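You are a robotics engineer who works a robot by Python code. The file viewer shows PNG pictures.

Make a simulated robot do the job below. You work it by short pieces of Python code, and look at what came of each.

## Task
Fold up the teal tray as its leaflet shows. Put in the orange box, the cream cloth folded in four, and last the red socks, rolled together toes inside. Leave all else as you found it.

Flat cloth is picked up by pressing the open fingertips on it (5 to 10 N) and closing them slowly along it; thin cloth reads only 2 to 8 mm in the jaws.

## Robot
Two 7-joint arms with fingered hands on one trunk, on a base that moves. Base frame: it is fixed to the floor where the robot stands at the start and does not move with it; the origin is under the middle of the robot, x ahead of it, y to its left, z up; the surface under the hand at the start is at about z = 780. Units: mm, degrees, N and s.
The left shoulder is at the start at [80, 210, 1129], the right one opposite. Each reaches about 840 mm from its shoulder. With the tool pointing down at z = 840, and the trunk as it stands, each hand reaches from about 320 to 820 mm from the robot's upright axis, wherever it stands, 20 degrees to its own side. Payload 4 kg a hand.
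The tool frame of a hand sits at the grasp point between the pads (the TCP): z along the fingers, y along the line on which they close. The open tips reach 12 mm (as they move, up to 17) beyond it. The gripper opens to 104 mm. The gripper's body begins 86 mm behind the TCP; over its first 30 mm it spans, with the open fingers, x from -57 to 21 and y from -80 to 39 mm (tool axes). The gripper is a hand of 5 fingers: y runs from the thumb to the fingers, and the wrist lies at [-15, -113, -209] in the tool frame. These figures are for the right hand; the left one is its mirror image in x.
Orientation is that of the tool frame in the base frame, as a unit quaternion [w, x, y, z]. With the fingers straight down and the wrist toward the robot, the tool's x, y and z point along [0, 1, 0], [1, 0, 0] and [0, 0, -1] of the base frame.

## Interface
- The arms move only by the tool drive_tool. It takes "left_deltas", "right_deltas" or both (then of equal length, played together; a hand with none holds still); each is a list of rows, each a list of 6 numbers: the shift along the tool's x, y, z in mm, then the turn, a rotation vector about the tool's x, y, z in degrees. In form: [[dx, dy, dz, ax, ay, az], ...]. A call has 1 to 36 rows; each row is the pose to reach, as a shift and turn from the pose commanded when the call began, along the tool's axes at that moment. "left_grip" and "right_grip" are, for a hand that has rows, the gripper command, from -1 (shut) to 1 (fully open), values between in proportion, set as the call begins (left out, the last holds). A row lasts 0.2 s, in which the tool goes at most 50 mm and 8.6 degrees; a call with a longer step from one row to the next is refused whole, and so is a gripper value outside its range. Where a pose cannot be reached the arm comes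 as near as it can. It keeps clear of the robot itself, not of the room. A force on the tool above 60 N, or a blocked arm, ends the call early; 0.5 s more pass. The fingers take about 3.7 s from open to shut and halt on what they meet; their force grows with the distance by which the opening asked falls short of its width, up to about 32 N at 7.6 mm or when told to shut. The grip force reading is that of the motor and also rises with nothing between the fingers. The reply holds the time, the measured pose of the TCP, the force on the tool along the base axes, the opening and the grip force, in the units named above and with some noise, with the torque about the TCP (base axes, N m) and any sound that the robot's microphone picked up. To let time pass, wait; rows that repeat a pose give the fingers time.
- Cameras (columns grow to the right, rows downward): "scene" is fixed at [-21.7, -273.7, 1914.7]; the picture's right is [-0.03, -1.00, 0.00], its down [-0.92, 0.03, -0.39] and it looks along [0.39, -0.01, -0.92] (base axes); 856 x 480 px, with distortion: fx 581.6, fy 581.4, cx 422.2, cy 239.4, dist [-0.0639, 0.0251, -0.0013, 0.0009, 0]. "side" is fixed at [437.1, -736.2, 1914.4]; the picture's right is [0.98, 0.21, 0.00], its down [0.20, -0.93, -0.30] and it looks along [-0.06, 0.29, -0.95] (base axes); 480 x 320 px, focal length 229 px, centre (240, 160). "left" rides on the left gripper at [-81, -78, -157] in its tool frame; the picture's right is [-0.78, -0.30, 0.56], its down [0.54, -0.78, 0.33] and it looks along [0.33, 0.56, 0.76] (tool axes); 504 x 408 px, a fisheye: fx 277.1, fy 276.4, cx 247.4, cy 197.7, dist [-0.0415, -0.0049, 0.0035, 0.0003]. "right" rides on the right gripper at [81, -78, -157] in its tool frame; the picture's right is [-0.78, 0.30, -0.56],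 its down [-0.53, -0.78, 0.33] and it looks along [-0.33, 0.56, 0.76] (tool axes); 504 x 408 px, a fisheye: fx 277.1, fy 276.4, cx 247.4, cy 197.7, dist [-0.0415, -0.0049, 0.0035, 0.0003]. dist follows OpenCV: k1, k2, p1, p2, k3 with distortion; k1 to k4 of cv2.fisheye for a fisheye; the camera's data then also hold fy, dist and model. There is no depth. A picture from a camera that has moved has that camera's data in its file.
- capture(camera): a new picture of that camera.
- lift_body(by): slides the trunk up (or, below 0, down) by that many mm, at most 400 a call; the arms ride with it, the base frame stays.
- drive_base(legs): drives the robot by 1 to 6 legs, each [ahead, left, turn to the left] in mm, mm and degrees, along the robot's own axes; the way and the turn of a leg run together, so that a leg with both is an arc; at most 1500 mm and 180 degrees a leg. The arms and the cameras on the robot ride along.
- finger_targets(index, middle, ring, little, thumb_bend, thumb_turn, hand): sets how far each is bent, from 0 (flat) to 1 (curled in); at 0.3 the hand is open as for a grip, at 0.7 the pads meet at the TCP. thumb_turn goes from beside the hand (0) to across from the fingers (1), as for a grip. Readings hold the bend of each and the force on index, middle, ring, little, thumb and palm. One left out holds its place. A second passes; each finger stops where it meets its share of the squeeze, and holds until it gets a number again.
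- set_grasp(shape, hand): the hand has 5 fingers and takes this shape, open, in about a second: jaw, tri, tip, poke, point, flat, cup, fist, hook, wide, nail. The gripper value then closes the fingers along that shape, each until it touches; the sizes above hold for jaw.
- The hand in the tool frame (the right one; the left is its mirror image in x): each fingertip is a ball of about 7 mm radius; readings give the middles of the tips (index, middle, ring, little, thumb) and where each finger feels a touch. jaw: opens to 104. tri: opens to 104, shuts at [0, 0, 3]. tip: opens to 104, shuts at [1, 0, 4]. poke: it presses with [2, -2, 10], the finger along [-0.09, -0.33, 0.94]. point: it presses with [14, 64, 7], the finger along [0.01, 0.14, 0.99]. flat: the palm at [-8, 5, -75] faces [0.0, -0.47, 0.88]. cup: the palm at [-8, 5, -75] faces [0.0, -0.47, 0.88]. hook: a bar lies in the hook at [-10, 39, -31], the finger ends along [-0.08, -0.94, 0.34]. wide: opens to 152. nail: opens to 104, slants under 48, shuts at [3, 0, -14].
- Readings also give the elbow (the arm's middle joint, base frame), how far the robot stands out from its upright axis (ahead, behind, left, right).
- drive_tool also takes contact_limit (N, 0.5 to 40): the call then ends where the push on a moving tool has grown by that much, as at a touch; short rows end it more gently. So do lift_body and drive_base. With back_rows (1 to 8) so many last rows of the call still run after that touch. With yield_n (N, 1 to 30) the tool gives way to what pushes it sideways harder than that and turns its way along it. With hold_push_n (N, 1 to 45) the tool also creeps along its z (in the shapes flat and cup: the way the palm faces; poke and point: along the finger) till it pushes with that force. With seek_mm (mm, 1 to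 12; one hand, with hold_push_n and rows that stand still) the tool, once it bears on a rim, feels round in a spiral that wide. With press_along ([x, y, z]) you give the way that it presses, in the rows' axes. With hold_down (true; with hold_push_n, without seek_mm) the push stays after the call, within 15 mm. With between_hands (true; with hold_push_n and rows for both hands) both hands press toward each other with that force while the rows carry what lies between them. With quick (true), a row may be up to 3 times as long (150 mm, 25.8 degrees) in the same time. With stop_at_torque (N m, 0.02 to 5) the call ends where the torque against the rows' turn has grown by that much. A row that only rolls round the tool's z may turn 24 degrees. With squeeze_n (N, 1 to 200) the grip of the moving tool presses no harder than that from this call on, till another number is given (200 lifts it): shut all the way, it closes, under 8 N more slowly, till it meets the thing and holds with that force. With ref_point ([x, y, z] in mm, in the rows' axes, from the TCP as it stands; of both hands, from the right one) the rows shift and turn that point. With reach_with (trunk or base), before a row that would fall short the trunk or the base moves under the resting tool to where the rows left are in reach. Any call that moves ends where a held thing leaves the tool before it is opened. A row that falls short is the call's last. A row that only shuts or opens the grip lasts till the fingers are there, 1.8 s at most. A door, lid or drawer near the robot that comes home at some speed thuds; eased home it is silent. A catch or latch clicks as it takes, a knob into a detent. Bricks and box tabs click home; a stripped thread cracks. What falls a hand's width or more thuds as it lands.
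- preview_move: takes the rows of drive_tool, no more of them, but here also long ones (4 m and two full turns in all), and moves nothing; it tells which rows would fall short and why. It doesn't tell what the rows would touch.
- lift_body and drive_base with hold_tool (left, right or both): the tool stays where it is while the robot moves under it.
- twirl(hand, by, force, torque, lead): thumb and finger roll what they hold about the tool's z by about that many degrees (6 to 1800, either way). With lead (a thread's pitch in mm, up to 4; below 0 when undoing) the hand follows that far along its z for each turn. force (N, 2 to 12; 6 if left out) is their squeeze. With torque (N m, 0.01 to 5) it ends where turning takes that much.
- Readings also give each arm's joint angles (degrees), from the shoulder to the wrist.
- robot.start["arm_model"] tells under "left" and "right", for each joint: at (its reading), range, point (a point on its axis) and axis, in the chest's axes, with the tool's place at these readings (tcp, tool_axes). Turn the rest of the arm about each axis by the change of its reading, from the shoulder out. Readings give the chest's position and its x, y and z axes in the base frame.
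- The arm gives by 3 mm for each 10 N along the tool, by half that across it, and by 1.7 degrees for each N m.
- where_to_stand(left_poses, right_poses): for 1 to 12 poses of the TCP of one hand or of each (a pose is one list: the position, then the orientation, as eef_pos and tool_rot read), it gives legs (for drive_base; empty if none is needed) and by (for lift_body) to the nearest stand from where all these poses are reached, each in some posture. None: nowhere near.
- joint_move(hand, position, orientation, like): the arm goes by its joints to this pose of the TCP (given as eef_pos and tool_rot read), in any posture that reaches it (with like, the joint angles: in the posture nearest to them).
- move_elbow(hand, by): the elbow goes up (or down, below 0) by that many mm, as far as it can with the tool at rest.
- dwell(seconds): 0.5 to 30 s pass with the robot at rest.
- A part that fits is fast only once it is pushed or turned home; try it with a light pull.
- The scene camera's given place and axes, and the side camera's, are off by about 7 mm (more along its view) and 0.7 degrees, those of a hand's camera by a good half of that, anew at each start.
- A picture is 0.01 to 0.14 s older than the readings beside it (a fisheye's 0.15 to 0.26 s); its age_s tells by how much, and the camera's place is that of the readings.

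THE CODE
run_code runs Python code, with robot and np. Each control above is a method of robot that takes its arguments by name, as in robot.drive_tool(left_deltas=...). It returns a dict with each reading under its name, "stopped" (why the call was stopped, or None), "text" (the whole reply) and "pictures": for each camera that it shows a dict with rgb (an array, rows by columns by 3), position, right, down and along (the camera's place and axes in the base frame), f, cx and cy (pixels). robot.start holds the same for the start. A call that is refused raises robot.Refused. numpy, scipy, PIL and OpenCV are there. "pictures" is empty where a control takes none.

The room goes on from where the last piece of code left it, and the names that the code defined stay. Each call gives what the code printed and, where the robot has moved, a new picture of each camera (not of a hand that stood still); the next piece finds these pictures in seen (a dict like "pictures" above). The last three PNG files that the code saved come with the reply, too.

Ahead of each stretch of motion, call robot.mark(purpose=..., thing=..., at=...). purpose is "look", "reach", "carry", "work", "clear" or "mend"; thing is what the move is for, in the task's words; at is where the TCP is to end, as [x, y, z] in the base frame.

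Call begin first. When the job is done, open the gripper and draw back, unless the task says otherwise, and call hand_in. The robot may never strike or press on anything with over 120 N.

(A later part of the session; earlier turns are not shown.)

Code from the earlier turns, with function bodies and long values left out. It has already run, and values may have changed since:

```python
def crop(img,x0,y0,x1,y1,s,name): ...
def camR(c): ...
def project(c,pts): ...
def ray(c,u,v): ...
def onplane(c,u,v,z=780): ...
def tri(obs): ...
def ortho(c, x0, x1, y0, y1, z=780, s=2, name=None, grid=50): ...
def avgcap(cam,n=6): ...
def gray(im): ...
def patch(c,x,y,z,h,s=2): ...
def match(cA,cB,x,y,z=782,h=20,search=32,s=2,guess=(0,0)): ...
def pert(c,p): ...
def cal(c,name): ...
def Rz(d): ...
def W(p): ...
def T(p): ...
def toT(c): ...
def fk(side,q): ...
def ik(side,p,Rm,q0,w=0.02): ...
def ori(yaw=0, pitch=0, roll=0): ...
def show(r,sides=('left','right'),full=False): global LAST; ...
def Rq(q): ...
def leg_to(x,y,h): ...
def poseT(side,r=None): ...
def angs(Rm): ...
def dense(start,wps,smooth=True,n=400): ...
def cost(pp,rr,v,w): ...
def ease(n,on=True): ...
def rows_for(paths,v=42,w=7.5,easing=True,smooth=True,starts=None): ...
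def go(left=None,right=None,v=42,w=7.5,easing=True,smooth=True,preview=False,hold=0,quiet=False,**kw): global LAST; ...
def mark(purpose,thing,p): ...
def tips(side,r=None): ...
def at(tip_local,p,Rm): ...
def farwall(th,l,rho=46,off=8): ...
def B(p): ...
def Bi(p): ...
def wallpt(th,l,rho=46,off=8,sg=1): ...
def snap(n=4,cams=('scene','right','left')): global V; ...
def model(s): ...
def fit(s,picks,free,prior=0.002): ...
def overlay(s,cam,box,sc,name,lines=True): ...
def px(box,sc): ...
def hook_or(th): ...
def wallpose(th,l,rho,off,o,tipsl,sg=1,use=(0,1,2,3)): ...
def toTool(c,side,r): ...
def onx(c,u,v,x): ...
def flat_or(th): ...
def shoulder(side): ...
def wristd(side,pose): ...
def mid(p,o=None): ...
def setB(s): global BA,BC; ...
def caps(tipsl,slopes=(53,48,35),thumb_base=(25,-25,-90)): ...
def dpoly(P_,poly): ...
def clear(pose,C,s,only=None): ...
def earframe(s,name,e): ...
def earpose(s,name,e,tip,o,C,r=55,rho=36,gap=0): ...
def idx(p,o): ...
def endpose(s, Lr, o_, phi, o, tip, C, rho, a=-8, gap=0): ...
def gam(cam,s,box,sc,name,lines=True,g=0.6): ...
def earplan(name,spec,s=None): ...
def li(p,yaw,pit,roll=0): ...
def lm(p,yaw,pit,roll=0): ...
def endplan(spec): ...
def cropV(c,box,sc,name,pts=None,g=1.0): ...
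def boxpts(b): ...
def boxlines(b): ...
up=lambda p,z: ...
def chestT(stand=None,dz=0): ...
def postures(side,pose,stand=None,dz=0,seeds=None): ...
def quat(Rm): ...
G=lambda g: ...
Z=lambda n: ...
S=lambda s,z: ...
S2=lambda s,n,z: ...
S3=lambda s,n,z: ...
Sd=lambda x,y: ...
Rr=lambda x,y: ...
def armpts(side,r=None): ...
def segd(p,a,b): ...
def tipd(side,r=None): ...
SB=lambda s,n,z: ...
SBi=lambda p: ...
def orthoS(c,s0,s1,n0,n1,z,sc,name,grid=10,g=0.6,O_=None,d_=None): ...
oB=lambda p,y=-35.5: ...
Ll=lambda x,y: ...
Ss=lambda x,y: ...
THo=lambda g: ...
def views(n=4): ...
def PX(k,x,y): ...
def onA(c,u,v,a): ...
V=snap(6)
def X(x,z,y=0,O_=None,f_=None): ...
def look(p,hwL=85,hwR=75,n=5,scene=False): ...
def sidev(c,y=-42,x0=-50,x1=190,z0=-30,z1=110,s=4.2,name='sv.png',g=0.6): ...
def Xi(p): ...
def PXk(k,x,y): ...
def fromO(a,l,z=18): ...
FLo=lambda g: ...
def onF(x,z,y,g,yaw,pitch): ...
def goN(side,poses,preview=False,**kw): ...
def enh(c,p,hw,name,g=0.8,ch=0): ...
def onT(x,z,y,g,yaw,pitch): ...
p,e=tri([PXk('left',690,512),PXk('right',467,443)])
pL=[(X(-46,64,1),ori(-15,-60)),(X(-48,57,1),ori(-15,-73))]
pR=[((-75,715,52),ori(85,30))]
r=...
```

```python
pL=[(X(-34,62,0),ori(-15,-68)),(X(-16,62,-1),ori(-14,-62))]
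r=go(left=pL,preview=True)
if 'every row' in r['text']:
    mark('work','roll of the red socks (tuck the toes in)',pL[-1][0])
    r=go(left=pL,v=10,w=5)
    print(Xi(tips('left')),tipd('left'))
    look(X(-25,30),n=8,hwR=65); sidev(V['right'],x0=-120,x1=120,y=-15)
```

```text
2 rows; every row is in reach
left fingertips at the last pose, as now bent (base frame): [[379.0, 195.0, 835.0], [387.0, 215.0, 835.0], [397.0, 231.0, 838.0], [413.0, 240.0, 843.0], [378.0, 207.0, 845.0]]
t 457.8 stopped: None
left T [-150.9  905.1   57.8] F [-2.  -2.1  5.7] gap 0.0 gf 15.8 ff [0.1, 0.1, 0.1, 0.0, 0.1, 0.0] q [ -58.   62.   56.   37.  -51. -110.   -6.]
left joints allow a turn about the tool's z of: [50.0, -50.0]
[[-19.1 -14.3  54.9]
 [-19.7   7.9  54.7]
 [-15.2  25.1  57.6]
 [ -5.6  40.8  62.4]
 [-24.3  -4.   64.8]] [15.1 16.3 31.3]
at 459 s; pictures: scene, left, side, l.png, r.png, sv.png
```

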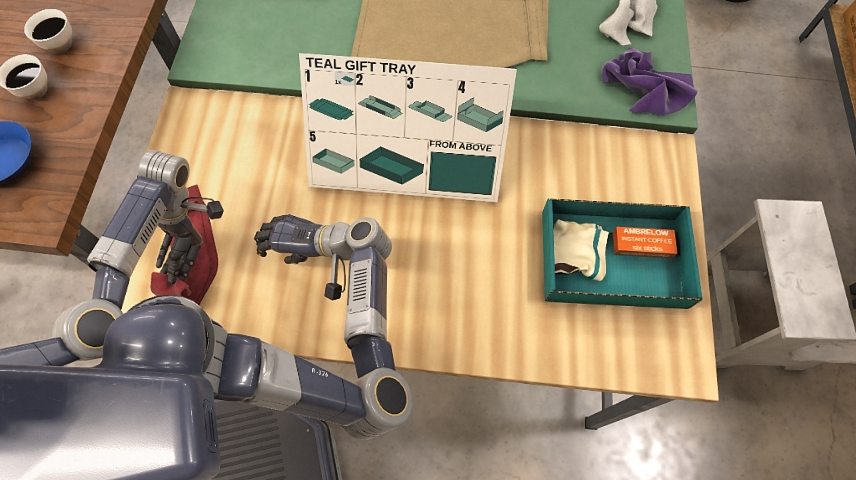

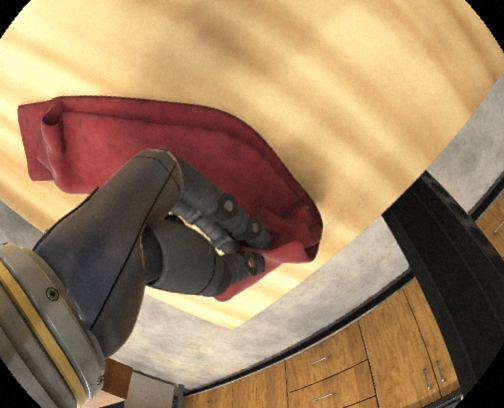

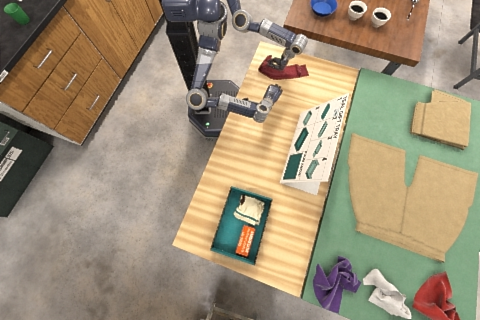

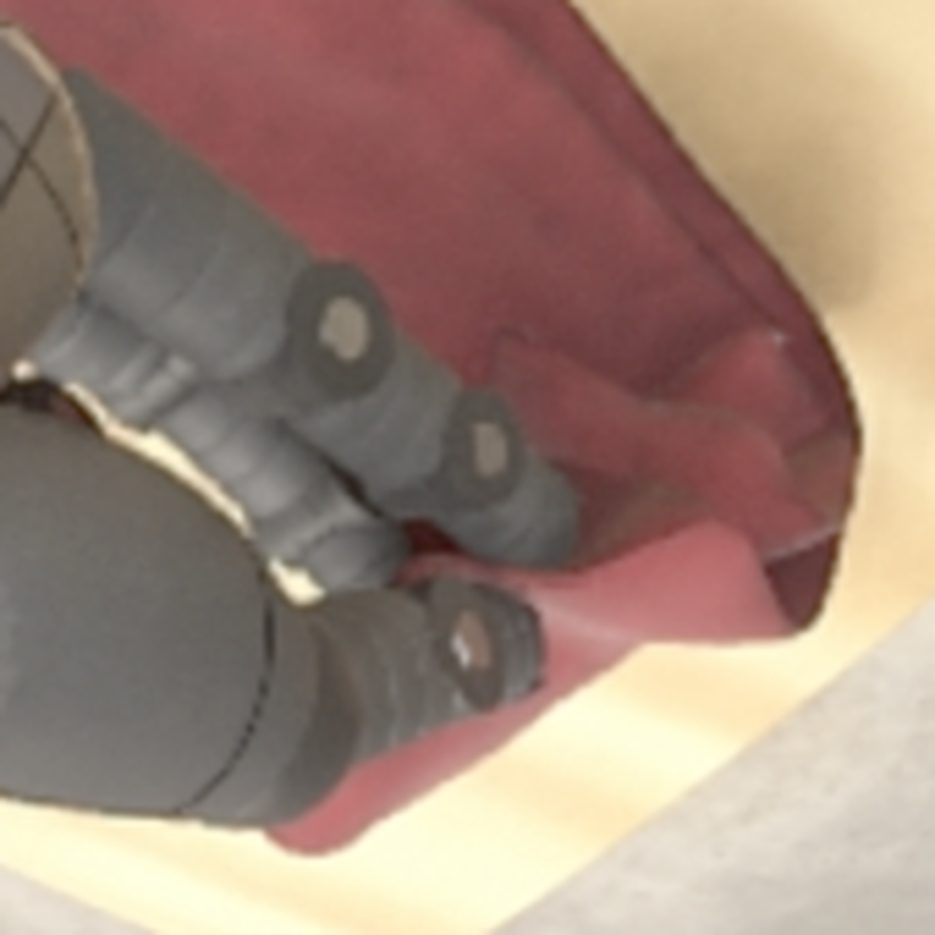

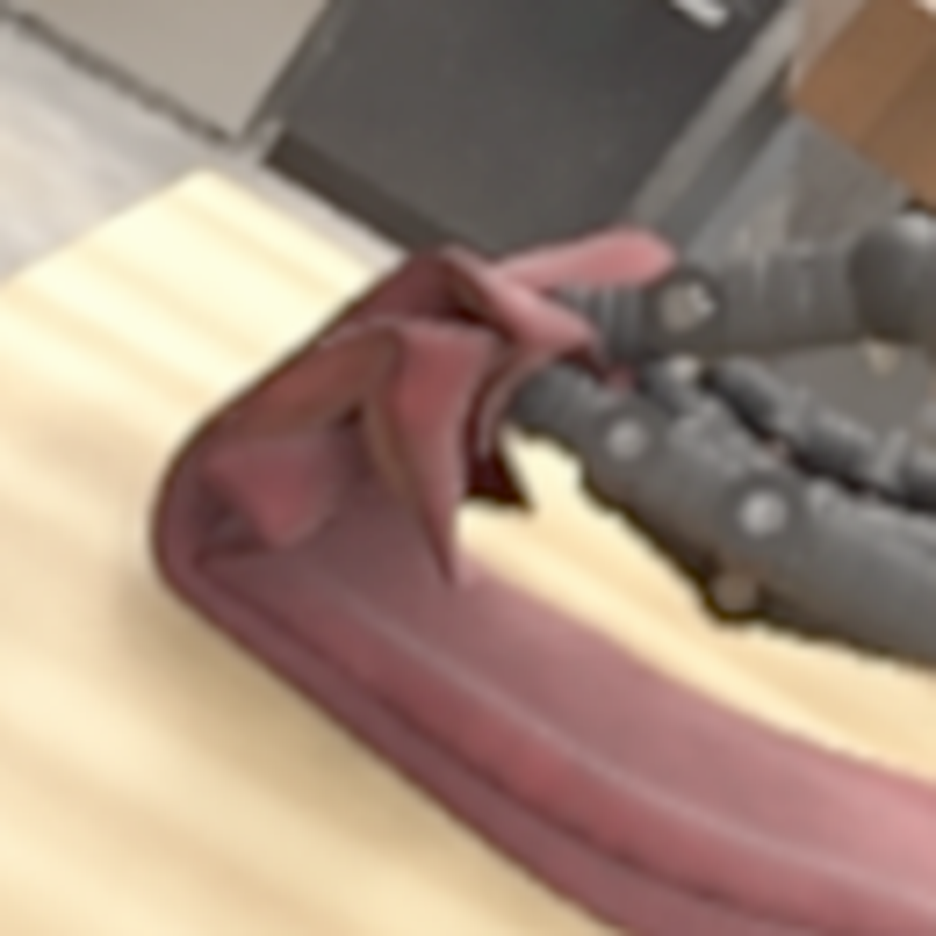

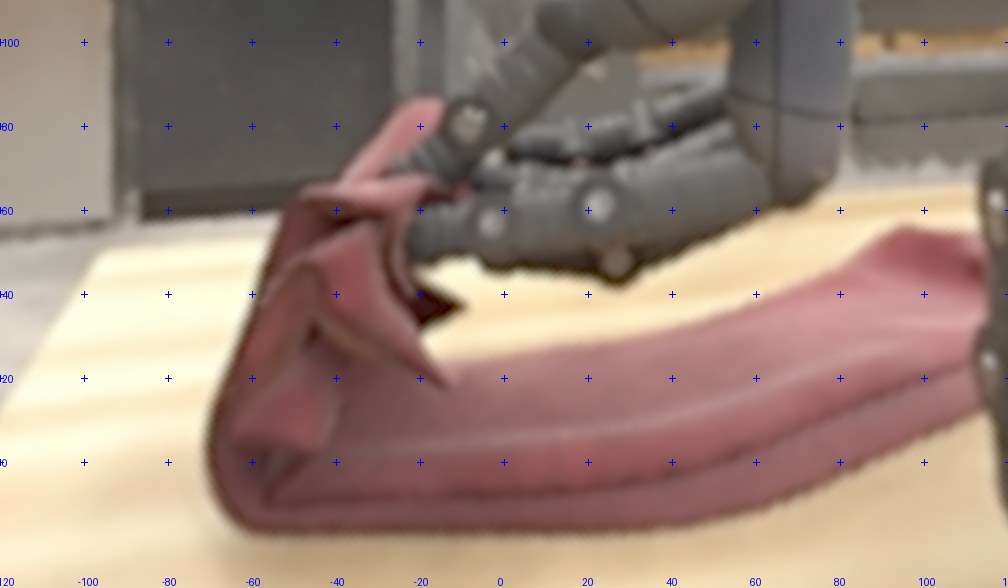

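```python
pL=[(X(-5,56,-1),ori(-14,-66)),(X(4,50,-1),ori(-14,-65)),(X(16,47,-1),ori(-14,-62)),(X(26,44,-1),ori(-14,-59))]
r=go(left=pL,preview=True)
if 'every row' in r['text']:
    mark('work','roll of the red socks (tuck the toes in)',pL[-1][0])
    r=go(left=pL,v=8,w=4)
    print(Xi(tips('left')),tipd('left'))
    look(X(-5,25),n=8,hwR=65); sidev(V['right'],x0=-120,x1=120,y=-15)
```

```text
2 rows; every row is in reach
left fingertips at the last pose, as now bent (base frame): [[417.0, 178.0, 817.0], [425.0, 199.0, 816.0], [435.0, 214.0, 820.0], [451.0, 224.0, 825.0], [416.0, 191.0, 826.0]]
t 461.2 stopped: None
left T [-110.9  894.5   39. ] F [-2.5 -4.4  6.2] gap 0.0 gf 16.2 ff [0.0, 0.0, 0.0, 0.0, 0.1, 0.0] q [ -48.   68.   55.   15.  -51. -100.    1.]
left joints allow a turn about the tool's z of: [20.0, -20.0]
[[ 22.4 -14.1  36. ]
 [ 21.7   8.   35.7]
 [ 26.   25.2  38.8]
 [ 35.2  41.   44.1]
 [ 16.7  -3.9  45.6]] [15.1 16.3 31.3]
at 461 s; pictures: scene, left, side, l.png, r.png, sv.png
```

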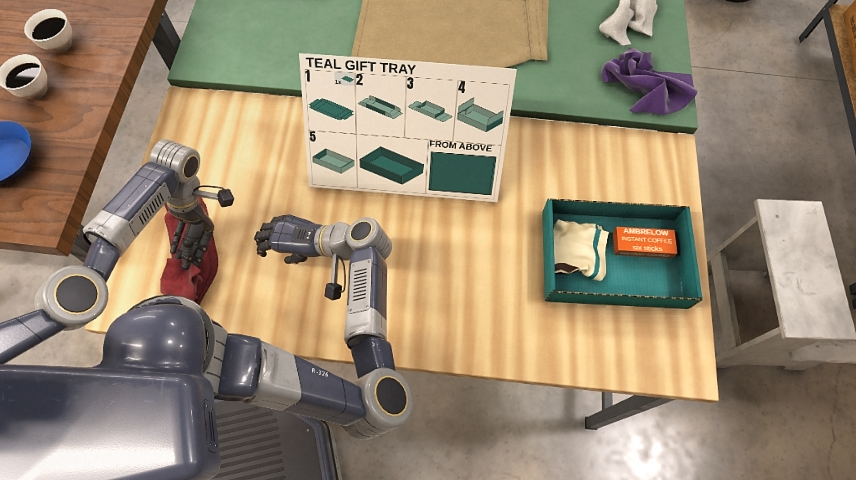

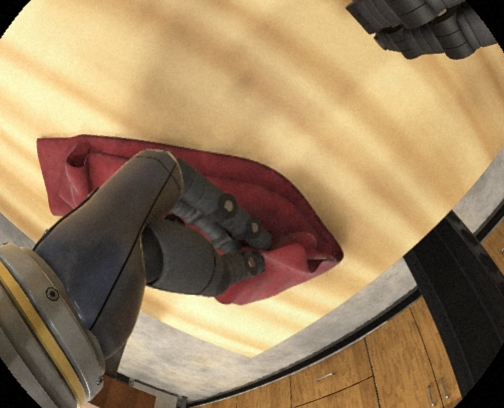

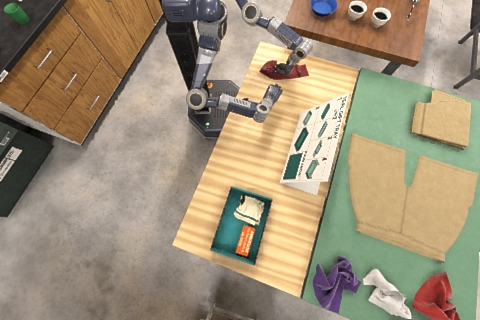

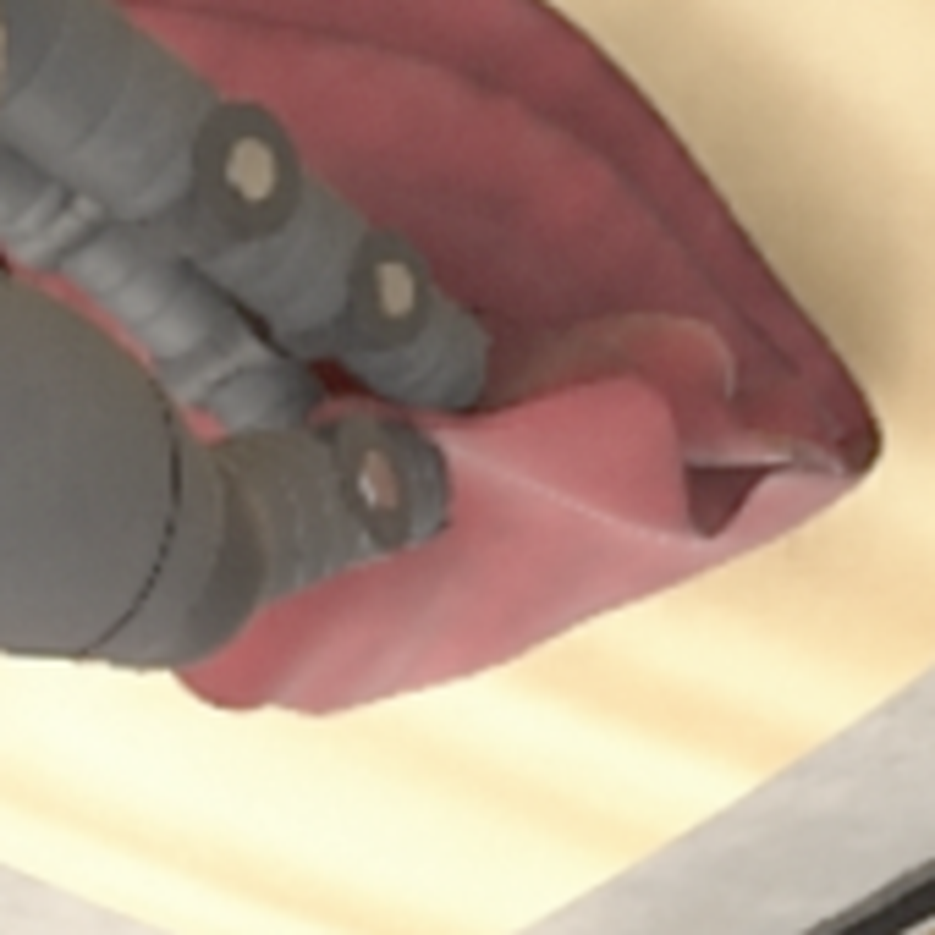

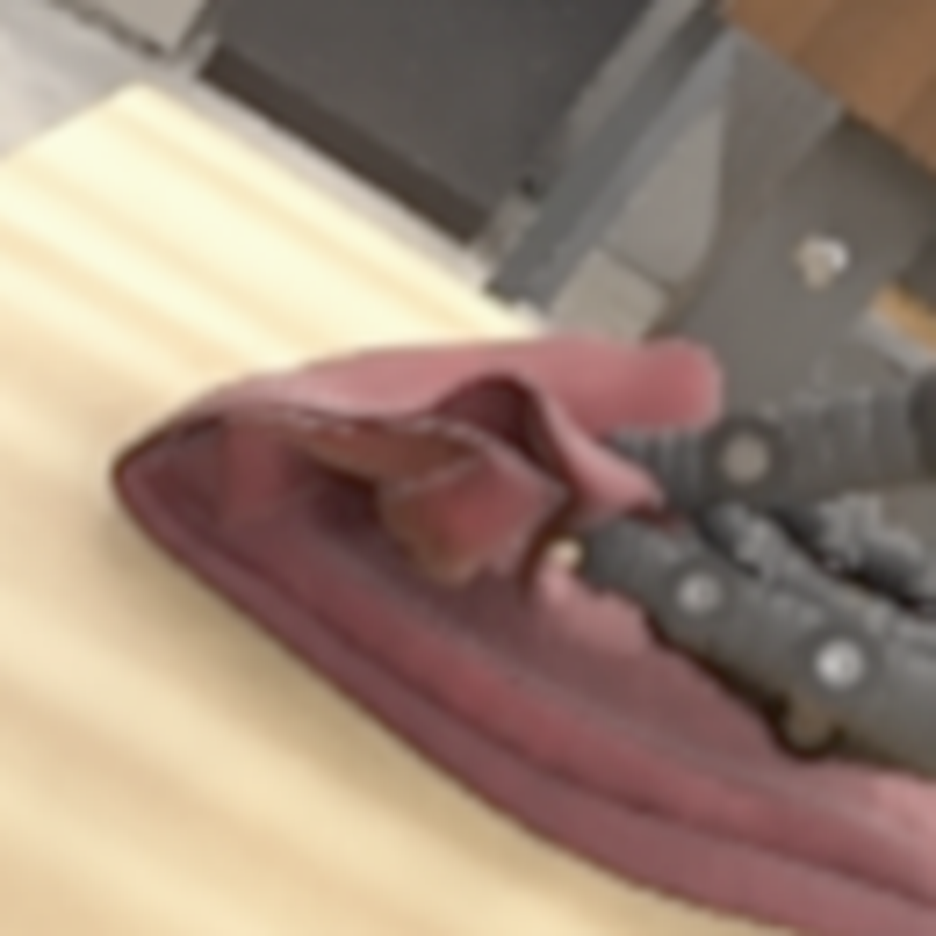

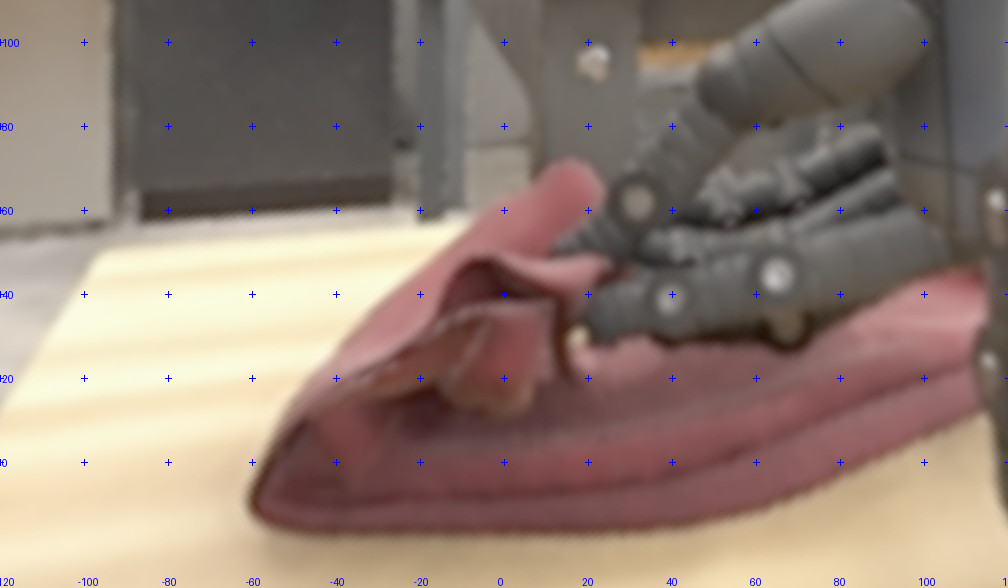

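```python
pL=[(X(30,38,-1),ori(-14,-54)),(X(30,32,-1),ori(-14,-48)),(X(20,29,-1),ori(-14,-46)),(X(-8,29,-1),ori(-14,-46))]
mark('work','roll of the red socks (tuck the toes in)',pL[-1][0])
r=go(left=pL,v=8,w=4)
print(Xi(tips('left')),tipd('left'))
look(X(-30,25),n=8,hwR=65); sidev(V['right'],x0=-120,x1=120,y=-30)
```

```text
t 463.9 stopped: None
left T [-143.8  903.5   25. ] F [ 1.8 -1.9  3.2] gap 0.0 gf 15.5 ff [0.1, 0.0, 0.1, 0.1, 0.0, 0.1] q [ -69.   54.   60.   57.  -46. -100.  -12.]
left joints allow a turn about the tool's z of: [70.0, -70.0]
[[-10.9 -13.9  21.3]
 [-11.6   8.3  21. ]
 [ -8.1  25.5  25.1]
 [ -0.4  41.2  32.5]
 [-18.7  -3.7  29.4]] [15.1 16.3 31.3]
at 464 s; pictures: scene, left, side, l.png, r.png, sv.png
```

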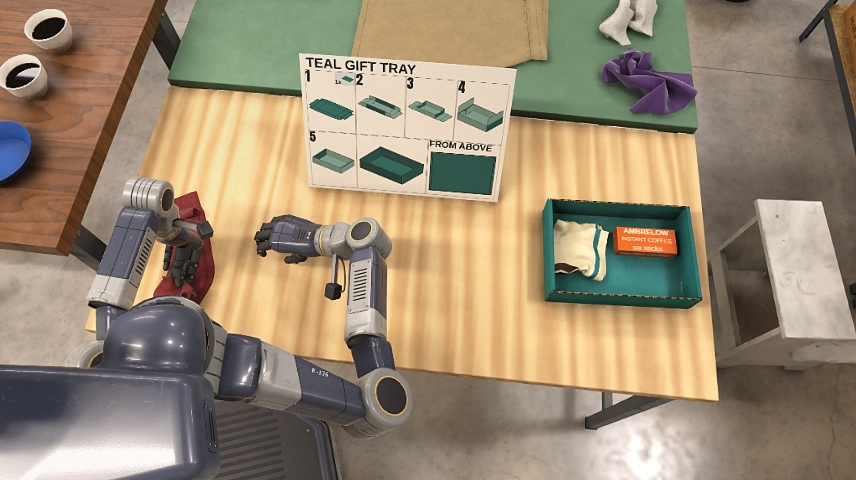

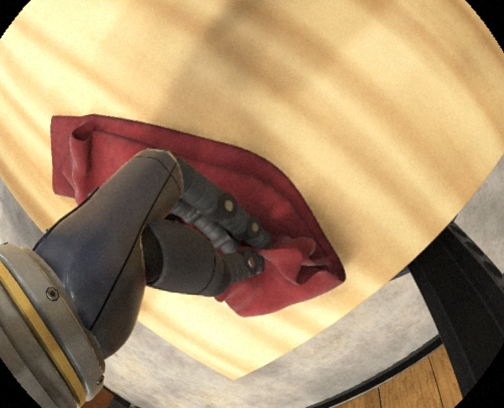

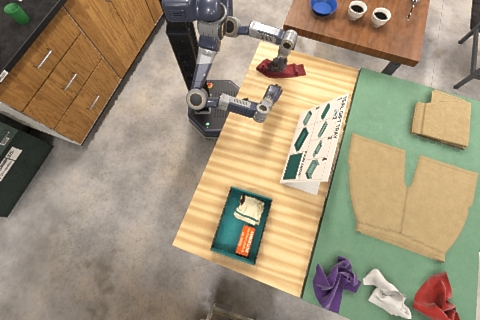

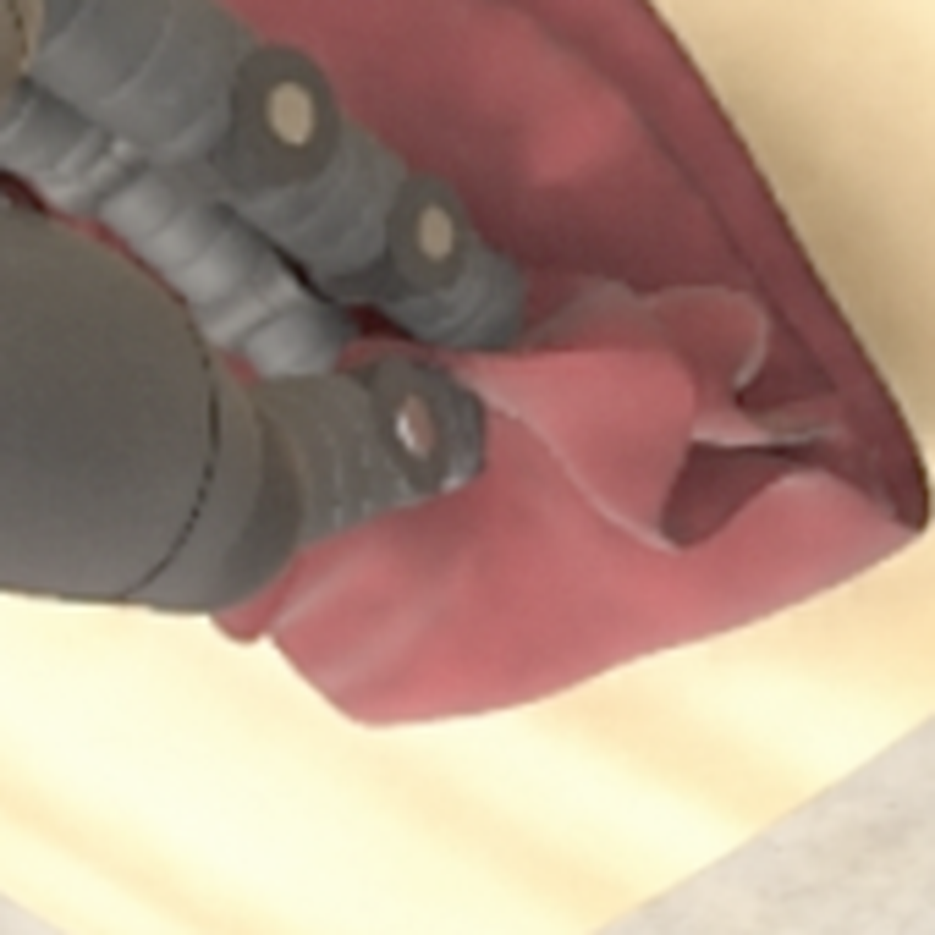

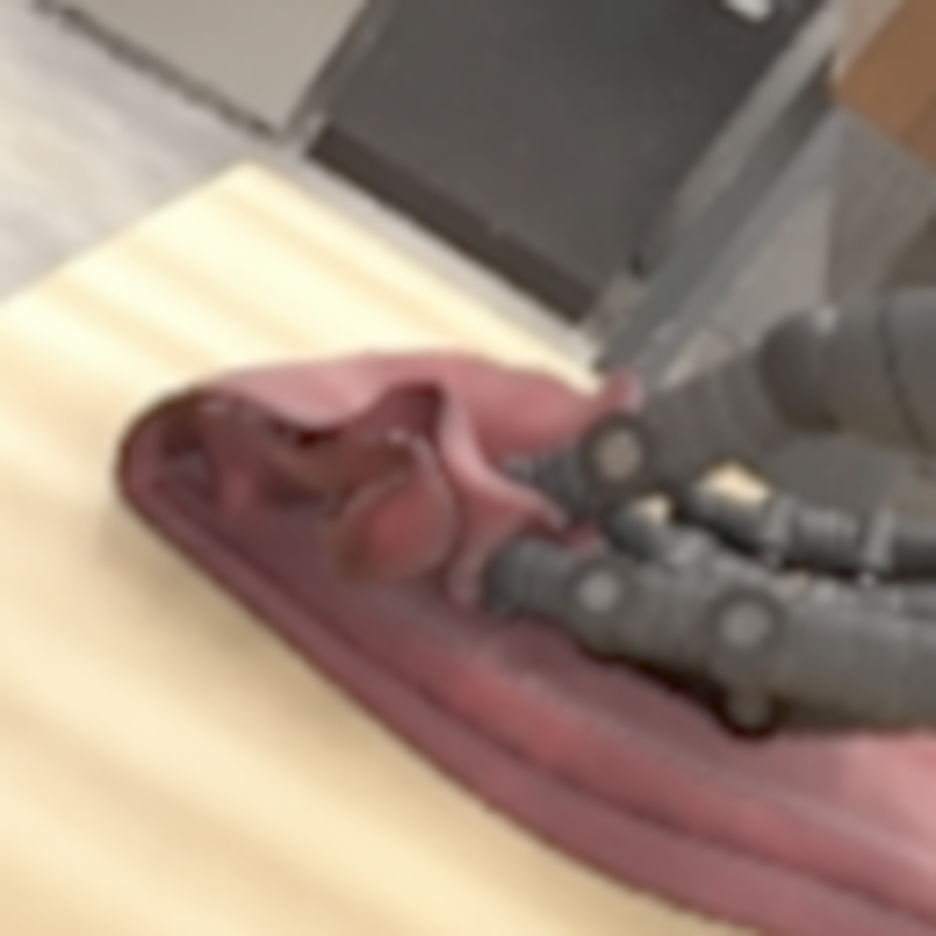

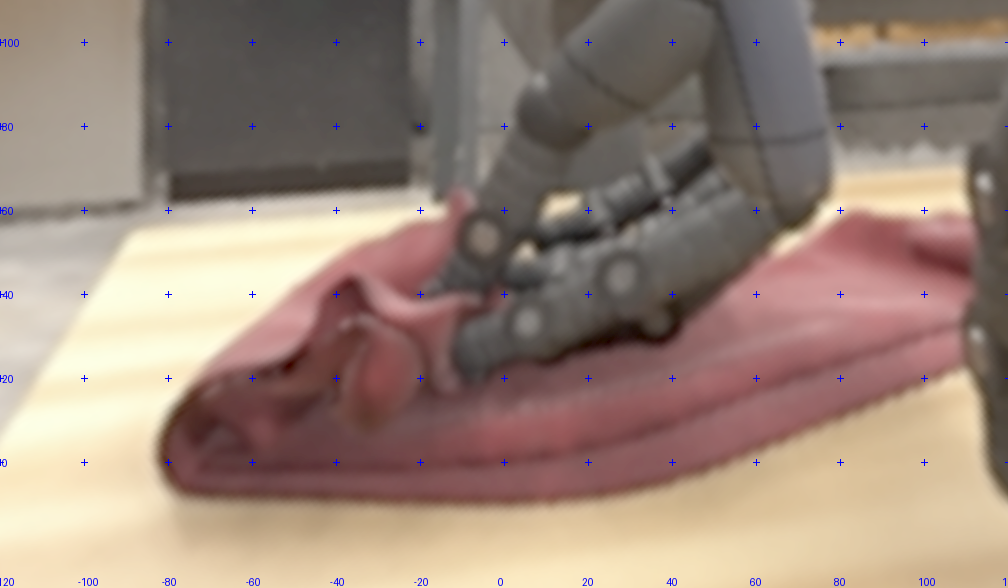

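```python
def cuff():
    c=V['scene']; im=ortho(c,-100,120,830,1040,z=5,s=2,name=None,grid=0).astype(float)
    m=(im[...,0]>1.6*im[...,1])&(im[...,0]>60); ys,xs=np.nonzero(m); return 120-ys.min()/2
print(cuff())
pL=[(X(-11,34,-1),ori(-14,-48)),(X(-36,35,-1),ori(-14,-50))]
mark('work','roll of the red socks (tuck the toes in)',pL[-1][0])
r=go(left=pL,v=7,w=4,smooth=False)
print(Xi(tips('left')),tipd('left'))
look(X(-50,25),n=8,hwR=65); sidev(V['right'],x0=-140,x1=100,y=-30); print(cuff())
```

```text
70.5
t 466.0 stopped: None
left T [-169.9  910.1   31. ] F [-0.9 -2.9  4.8] gap 0.0 gf 16.2 ff [0.0, 0.0, 0.0, 0.1, 0.1, 0.1] q [ -70.   52.   60.   60.  -46. -105.  -12.]
left joints allow a turn about the tool's z of: [80.0, -70.0]
[[-38.1 -14.3  27.5]
 [-38.8   7.9  27.3]
 [-35.   25.1  31. ]
 [-26.7  40.8  37.8]
 [-45.2  -4.1  36.1]] [15.1 16.3 31.3]
70.5
at 466 s; pictures: scene, left, side, l.png, r.png, sv.png
```

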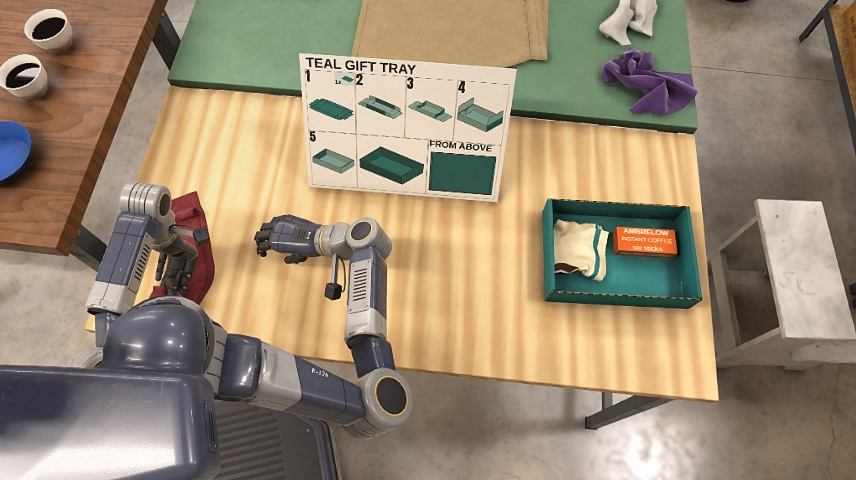

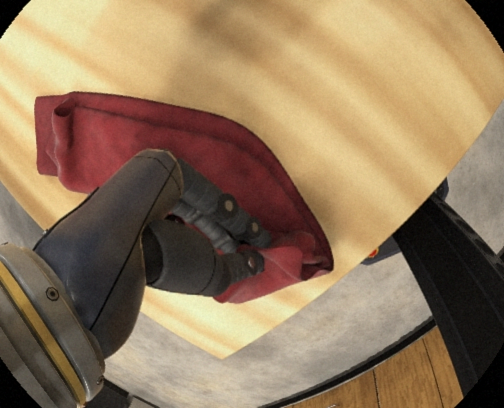

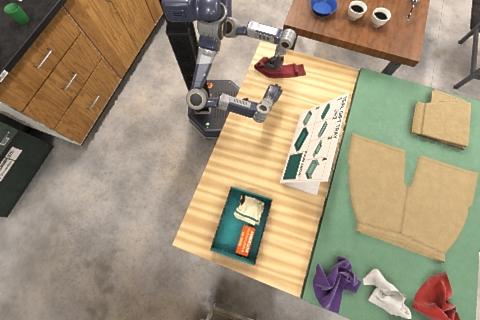

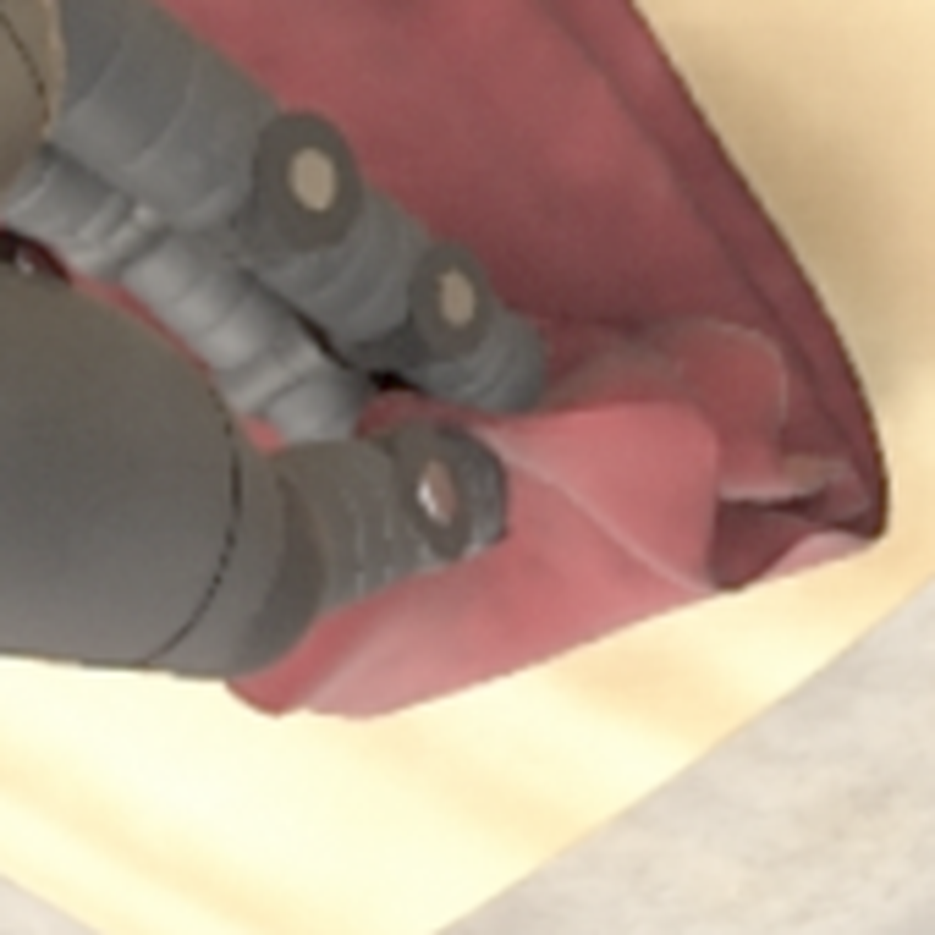

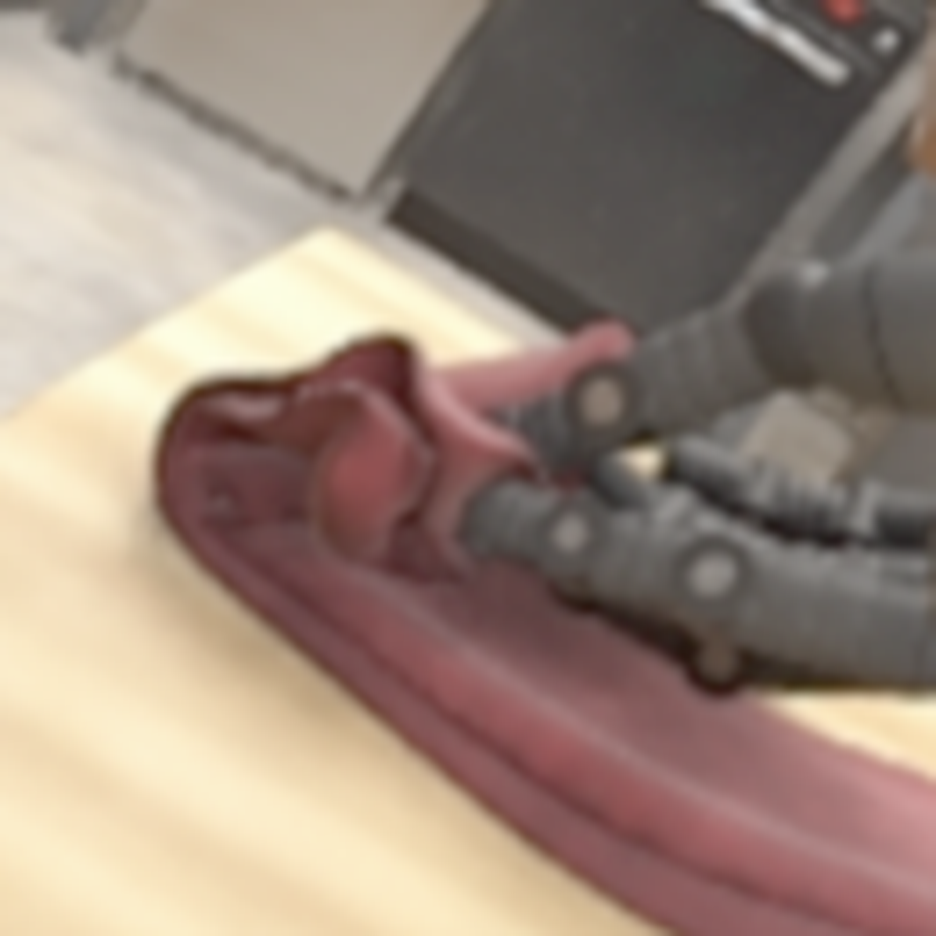

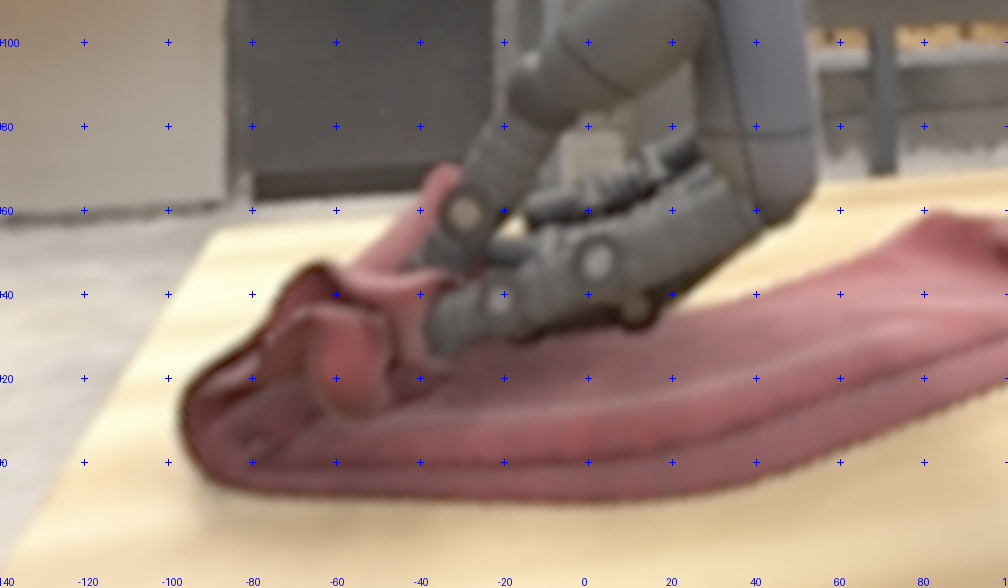

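```python
mark('reach','roll of the red socks',X(-55,45,0))
ps=[onF(x,z,y,g,-14,p) for g,x,z,y,p in zip([4,10,16,22,28,34,40,46],[-38,-37,-36,-35,-35,-35,-35,-35],[25,23,21,20,20,20,20,20],[0,1,2,2,2,2,2,2],[-50,-50,-49,-47,-45,-42,-39,-36])]
r=goN('left',ps,left_grip=G(46))
print(Xi(tips('left')),tipd('left'))
look(X(-60,25),n=8,hwR=65); sidev(V['right'],x0=-140,x1=100,y=-30); print(cuff())
```

```text
t 468.2 stopped: None
left T [-190.7  915.9   40.7] F [ 0.4 -3.   3.9] gap 46.5 gf 0.1 ff [0.0, 0.0, 0.0, 0.0, 0.0, 0.0] q [ -85.   43.   64.   84.  -39. -102.  -16.]
left joints allow a turn about the tool's z of: [110.0, -100.0]
[[-35.4  -7.4  18.6]
 [-36.    9.5  19.6]
 [-32.6  27.1  22.3]
 [-24.4  40.6  30.8]
 [-83.1  -3.3  56.7]] [61.3 61.4 68.3]
71.0
at 468 s; pictures: scene, left, side, l.png, r.png, sv.png
```

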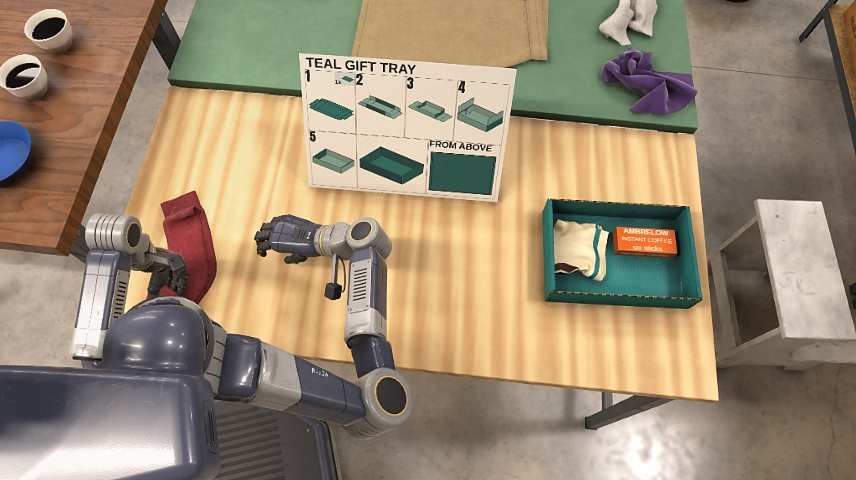

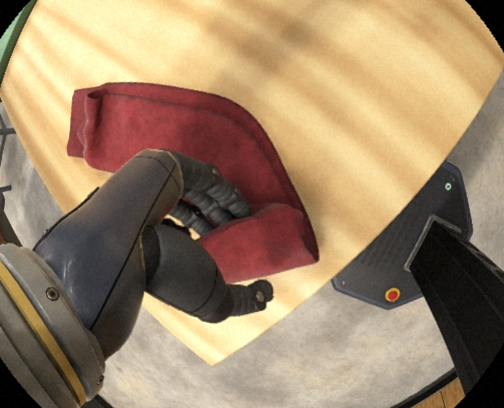

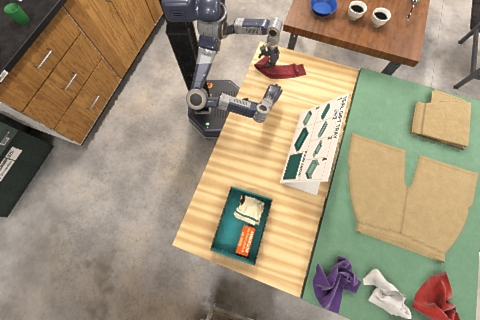

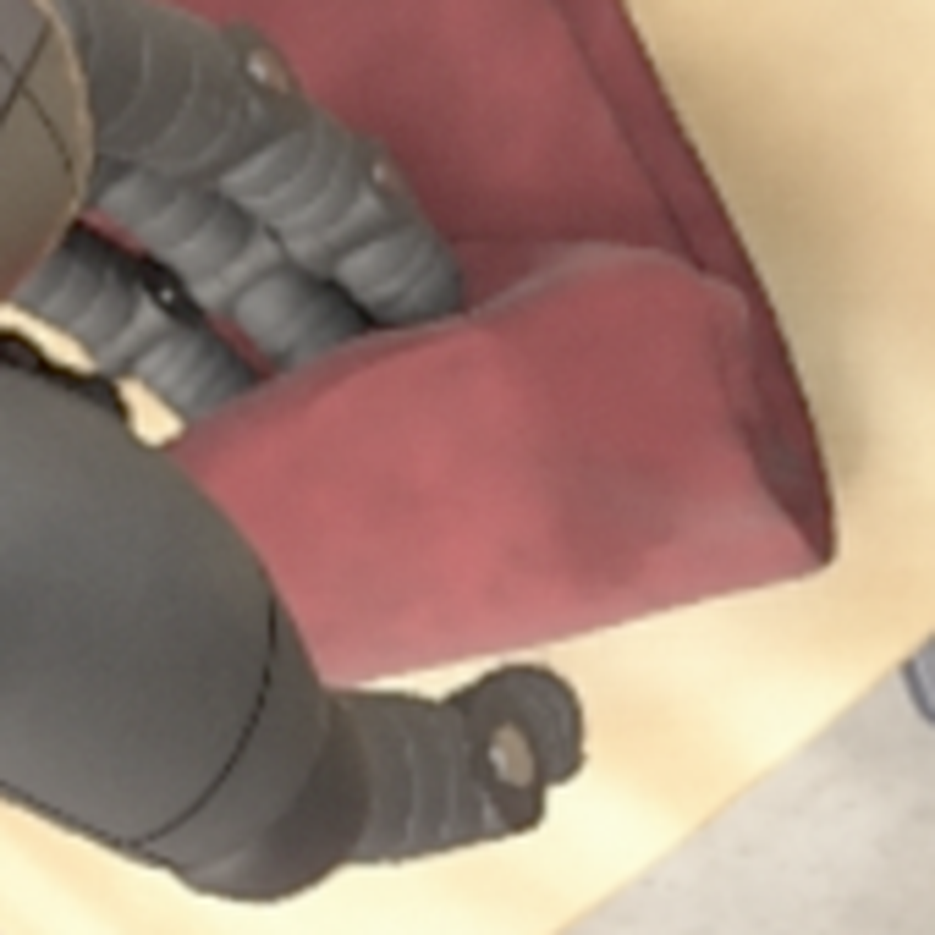

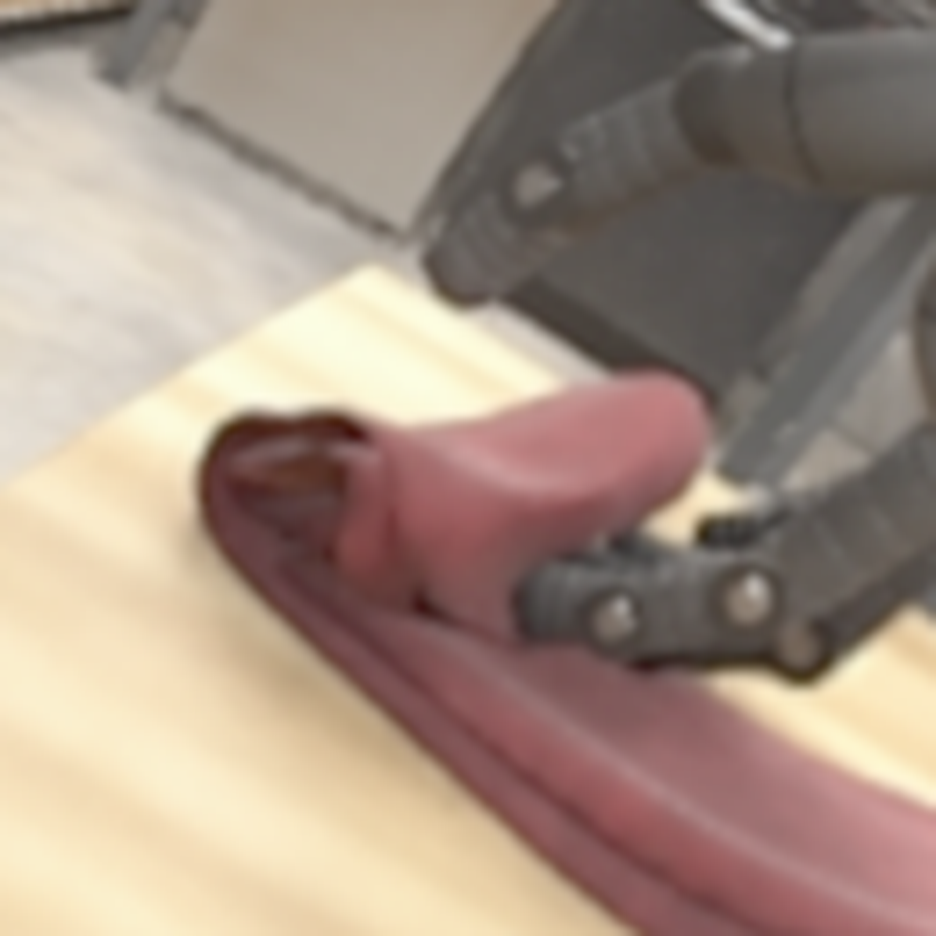

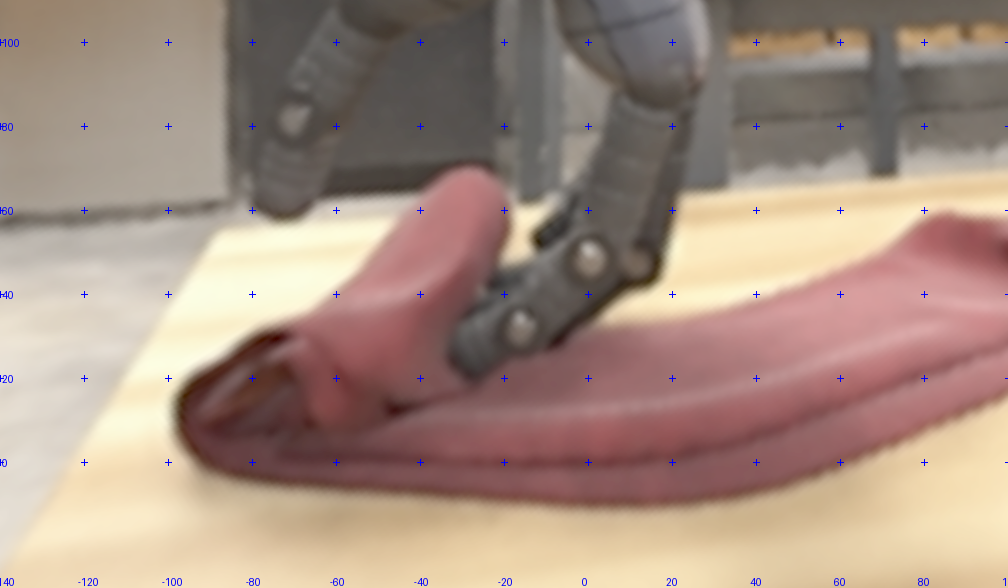

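```python
for uv in [(832,562),(600,632),(335,688)]:
    print([Xi(onplane(*PXk('left',*uv),z)) for z in(12,22)])
print(tri([PXk('left',832,560),PXk('right',203,470)]), Xi(tri([PXk('left',832,560),PXk('right',203,470)])[0]))
ortho(V['left'],-260,60,820,1020,z=12,s=3,name='o.png',grid=50)
ortho(V['scene'],-220,120,820,1040,z=8,s=3,name='o2.png',grid=50)
```

```text
[array([[-100. ,  -32.4,   12. ]]), array([[-96.3, -35. ,  22. ]])]
[array([[-93. ,   3.2,  12. ]]), array([[-89.7,  -1.2,  22. ]])]
[array([[-82.1,  46.8,  12. ]]), array([[-79.3,  40.2,  22. ]])]
(array([-238.74315549,  898.98769009,    7.39328692]), [2.2487257504115634, 2.2487257504115705]) [[-99.2 -30.7   7.4]]
at 468 s; pictures: o.png, o2.png
```

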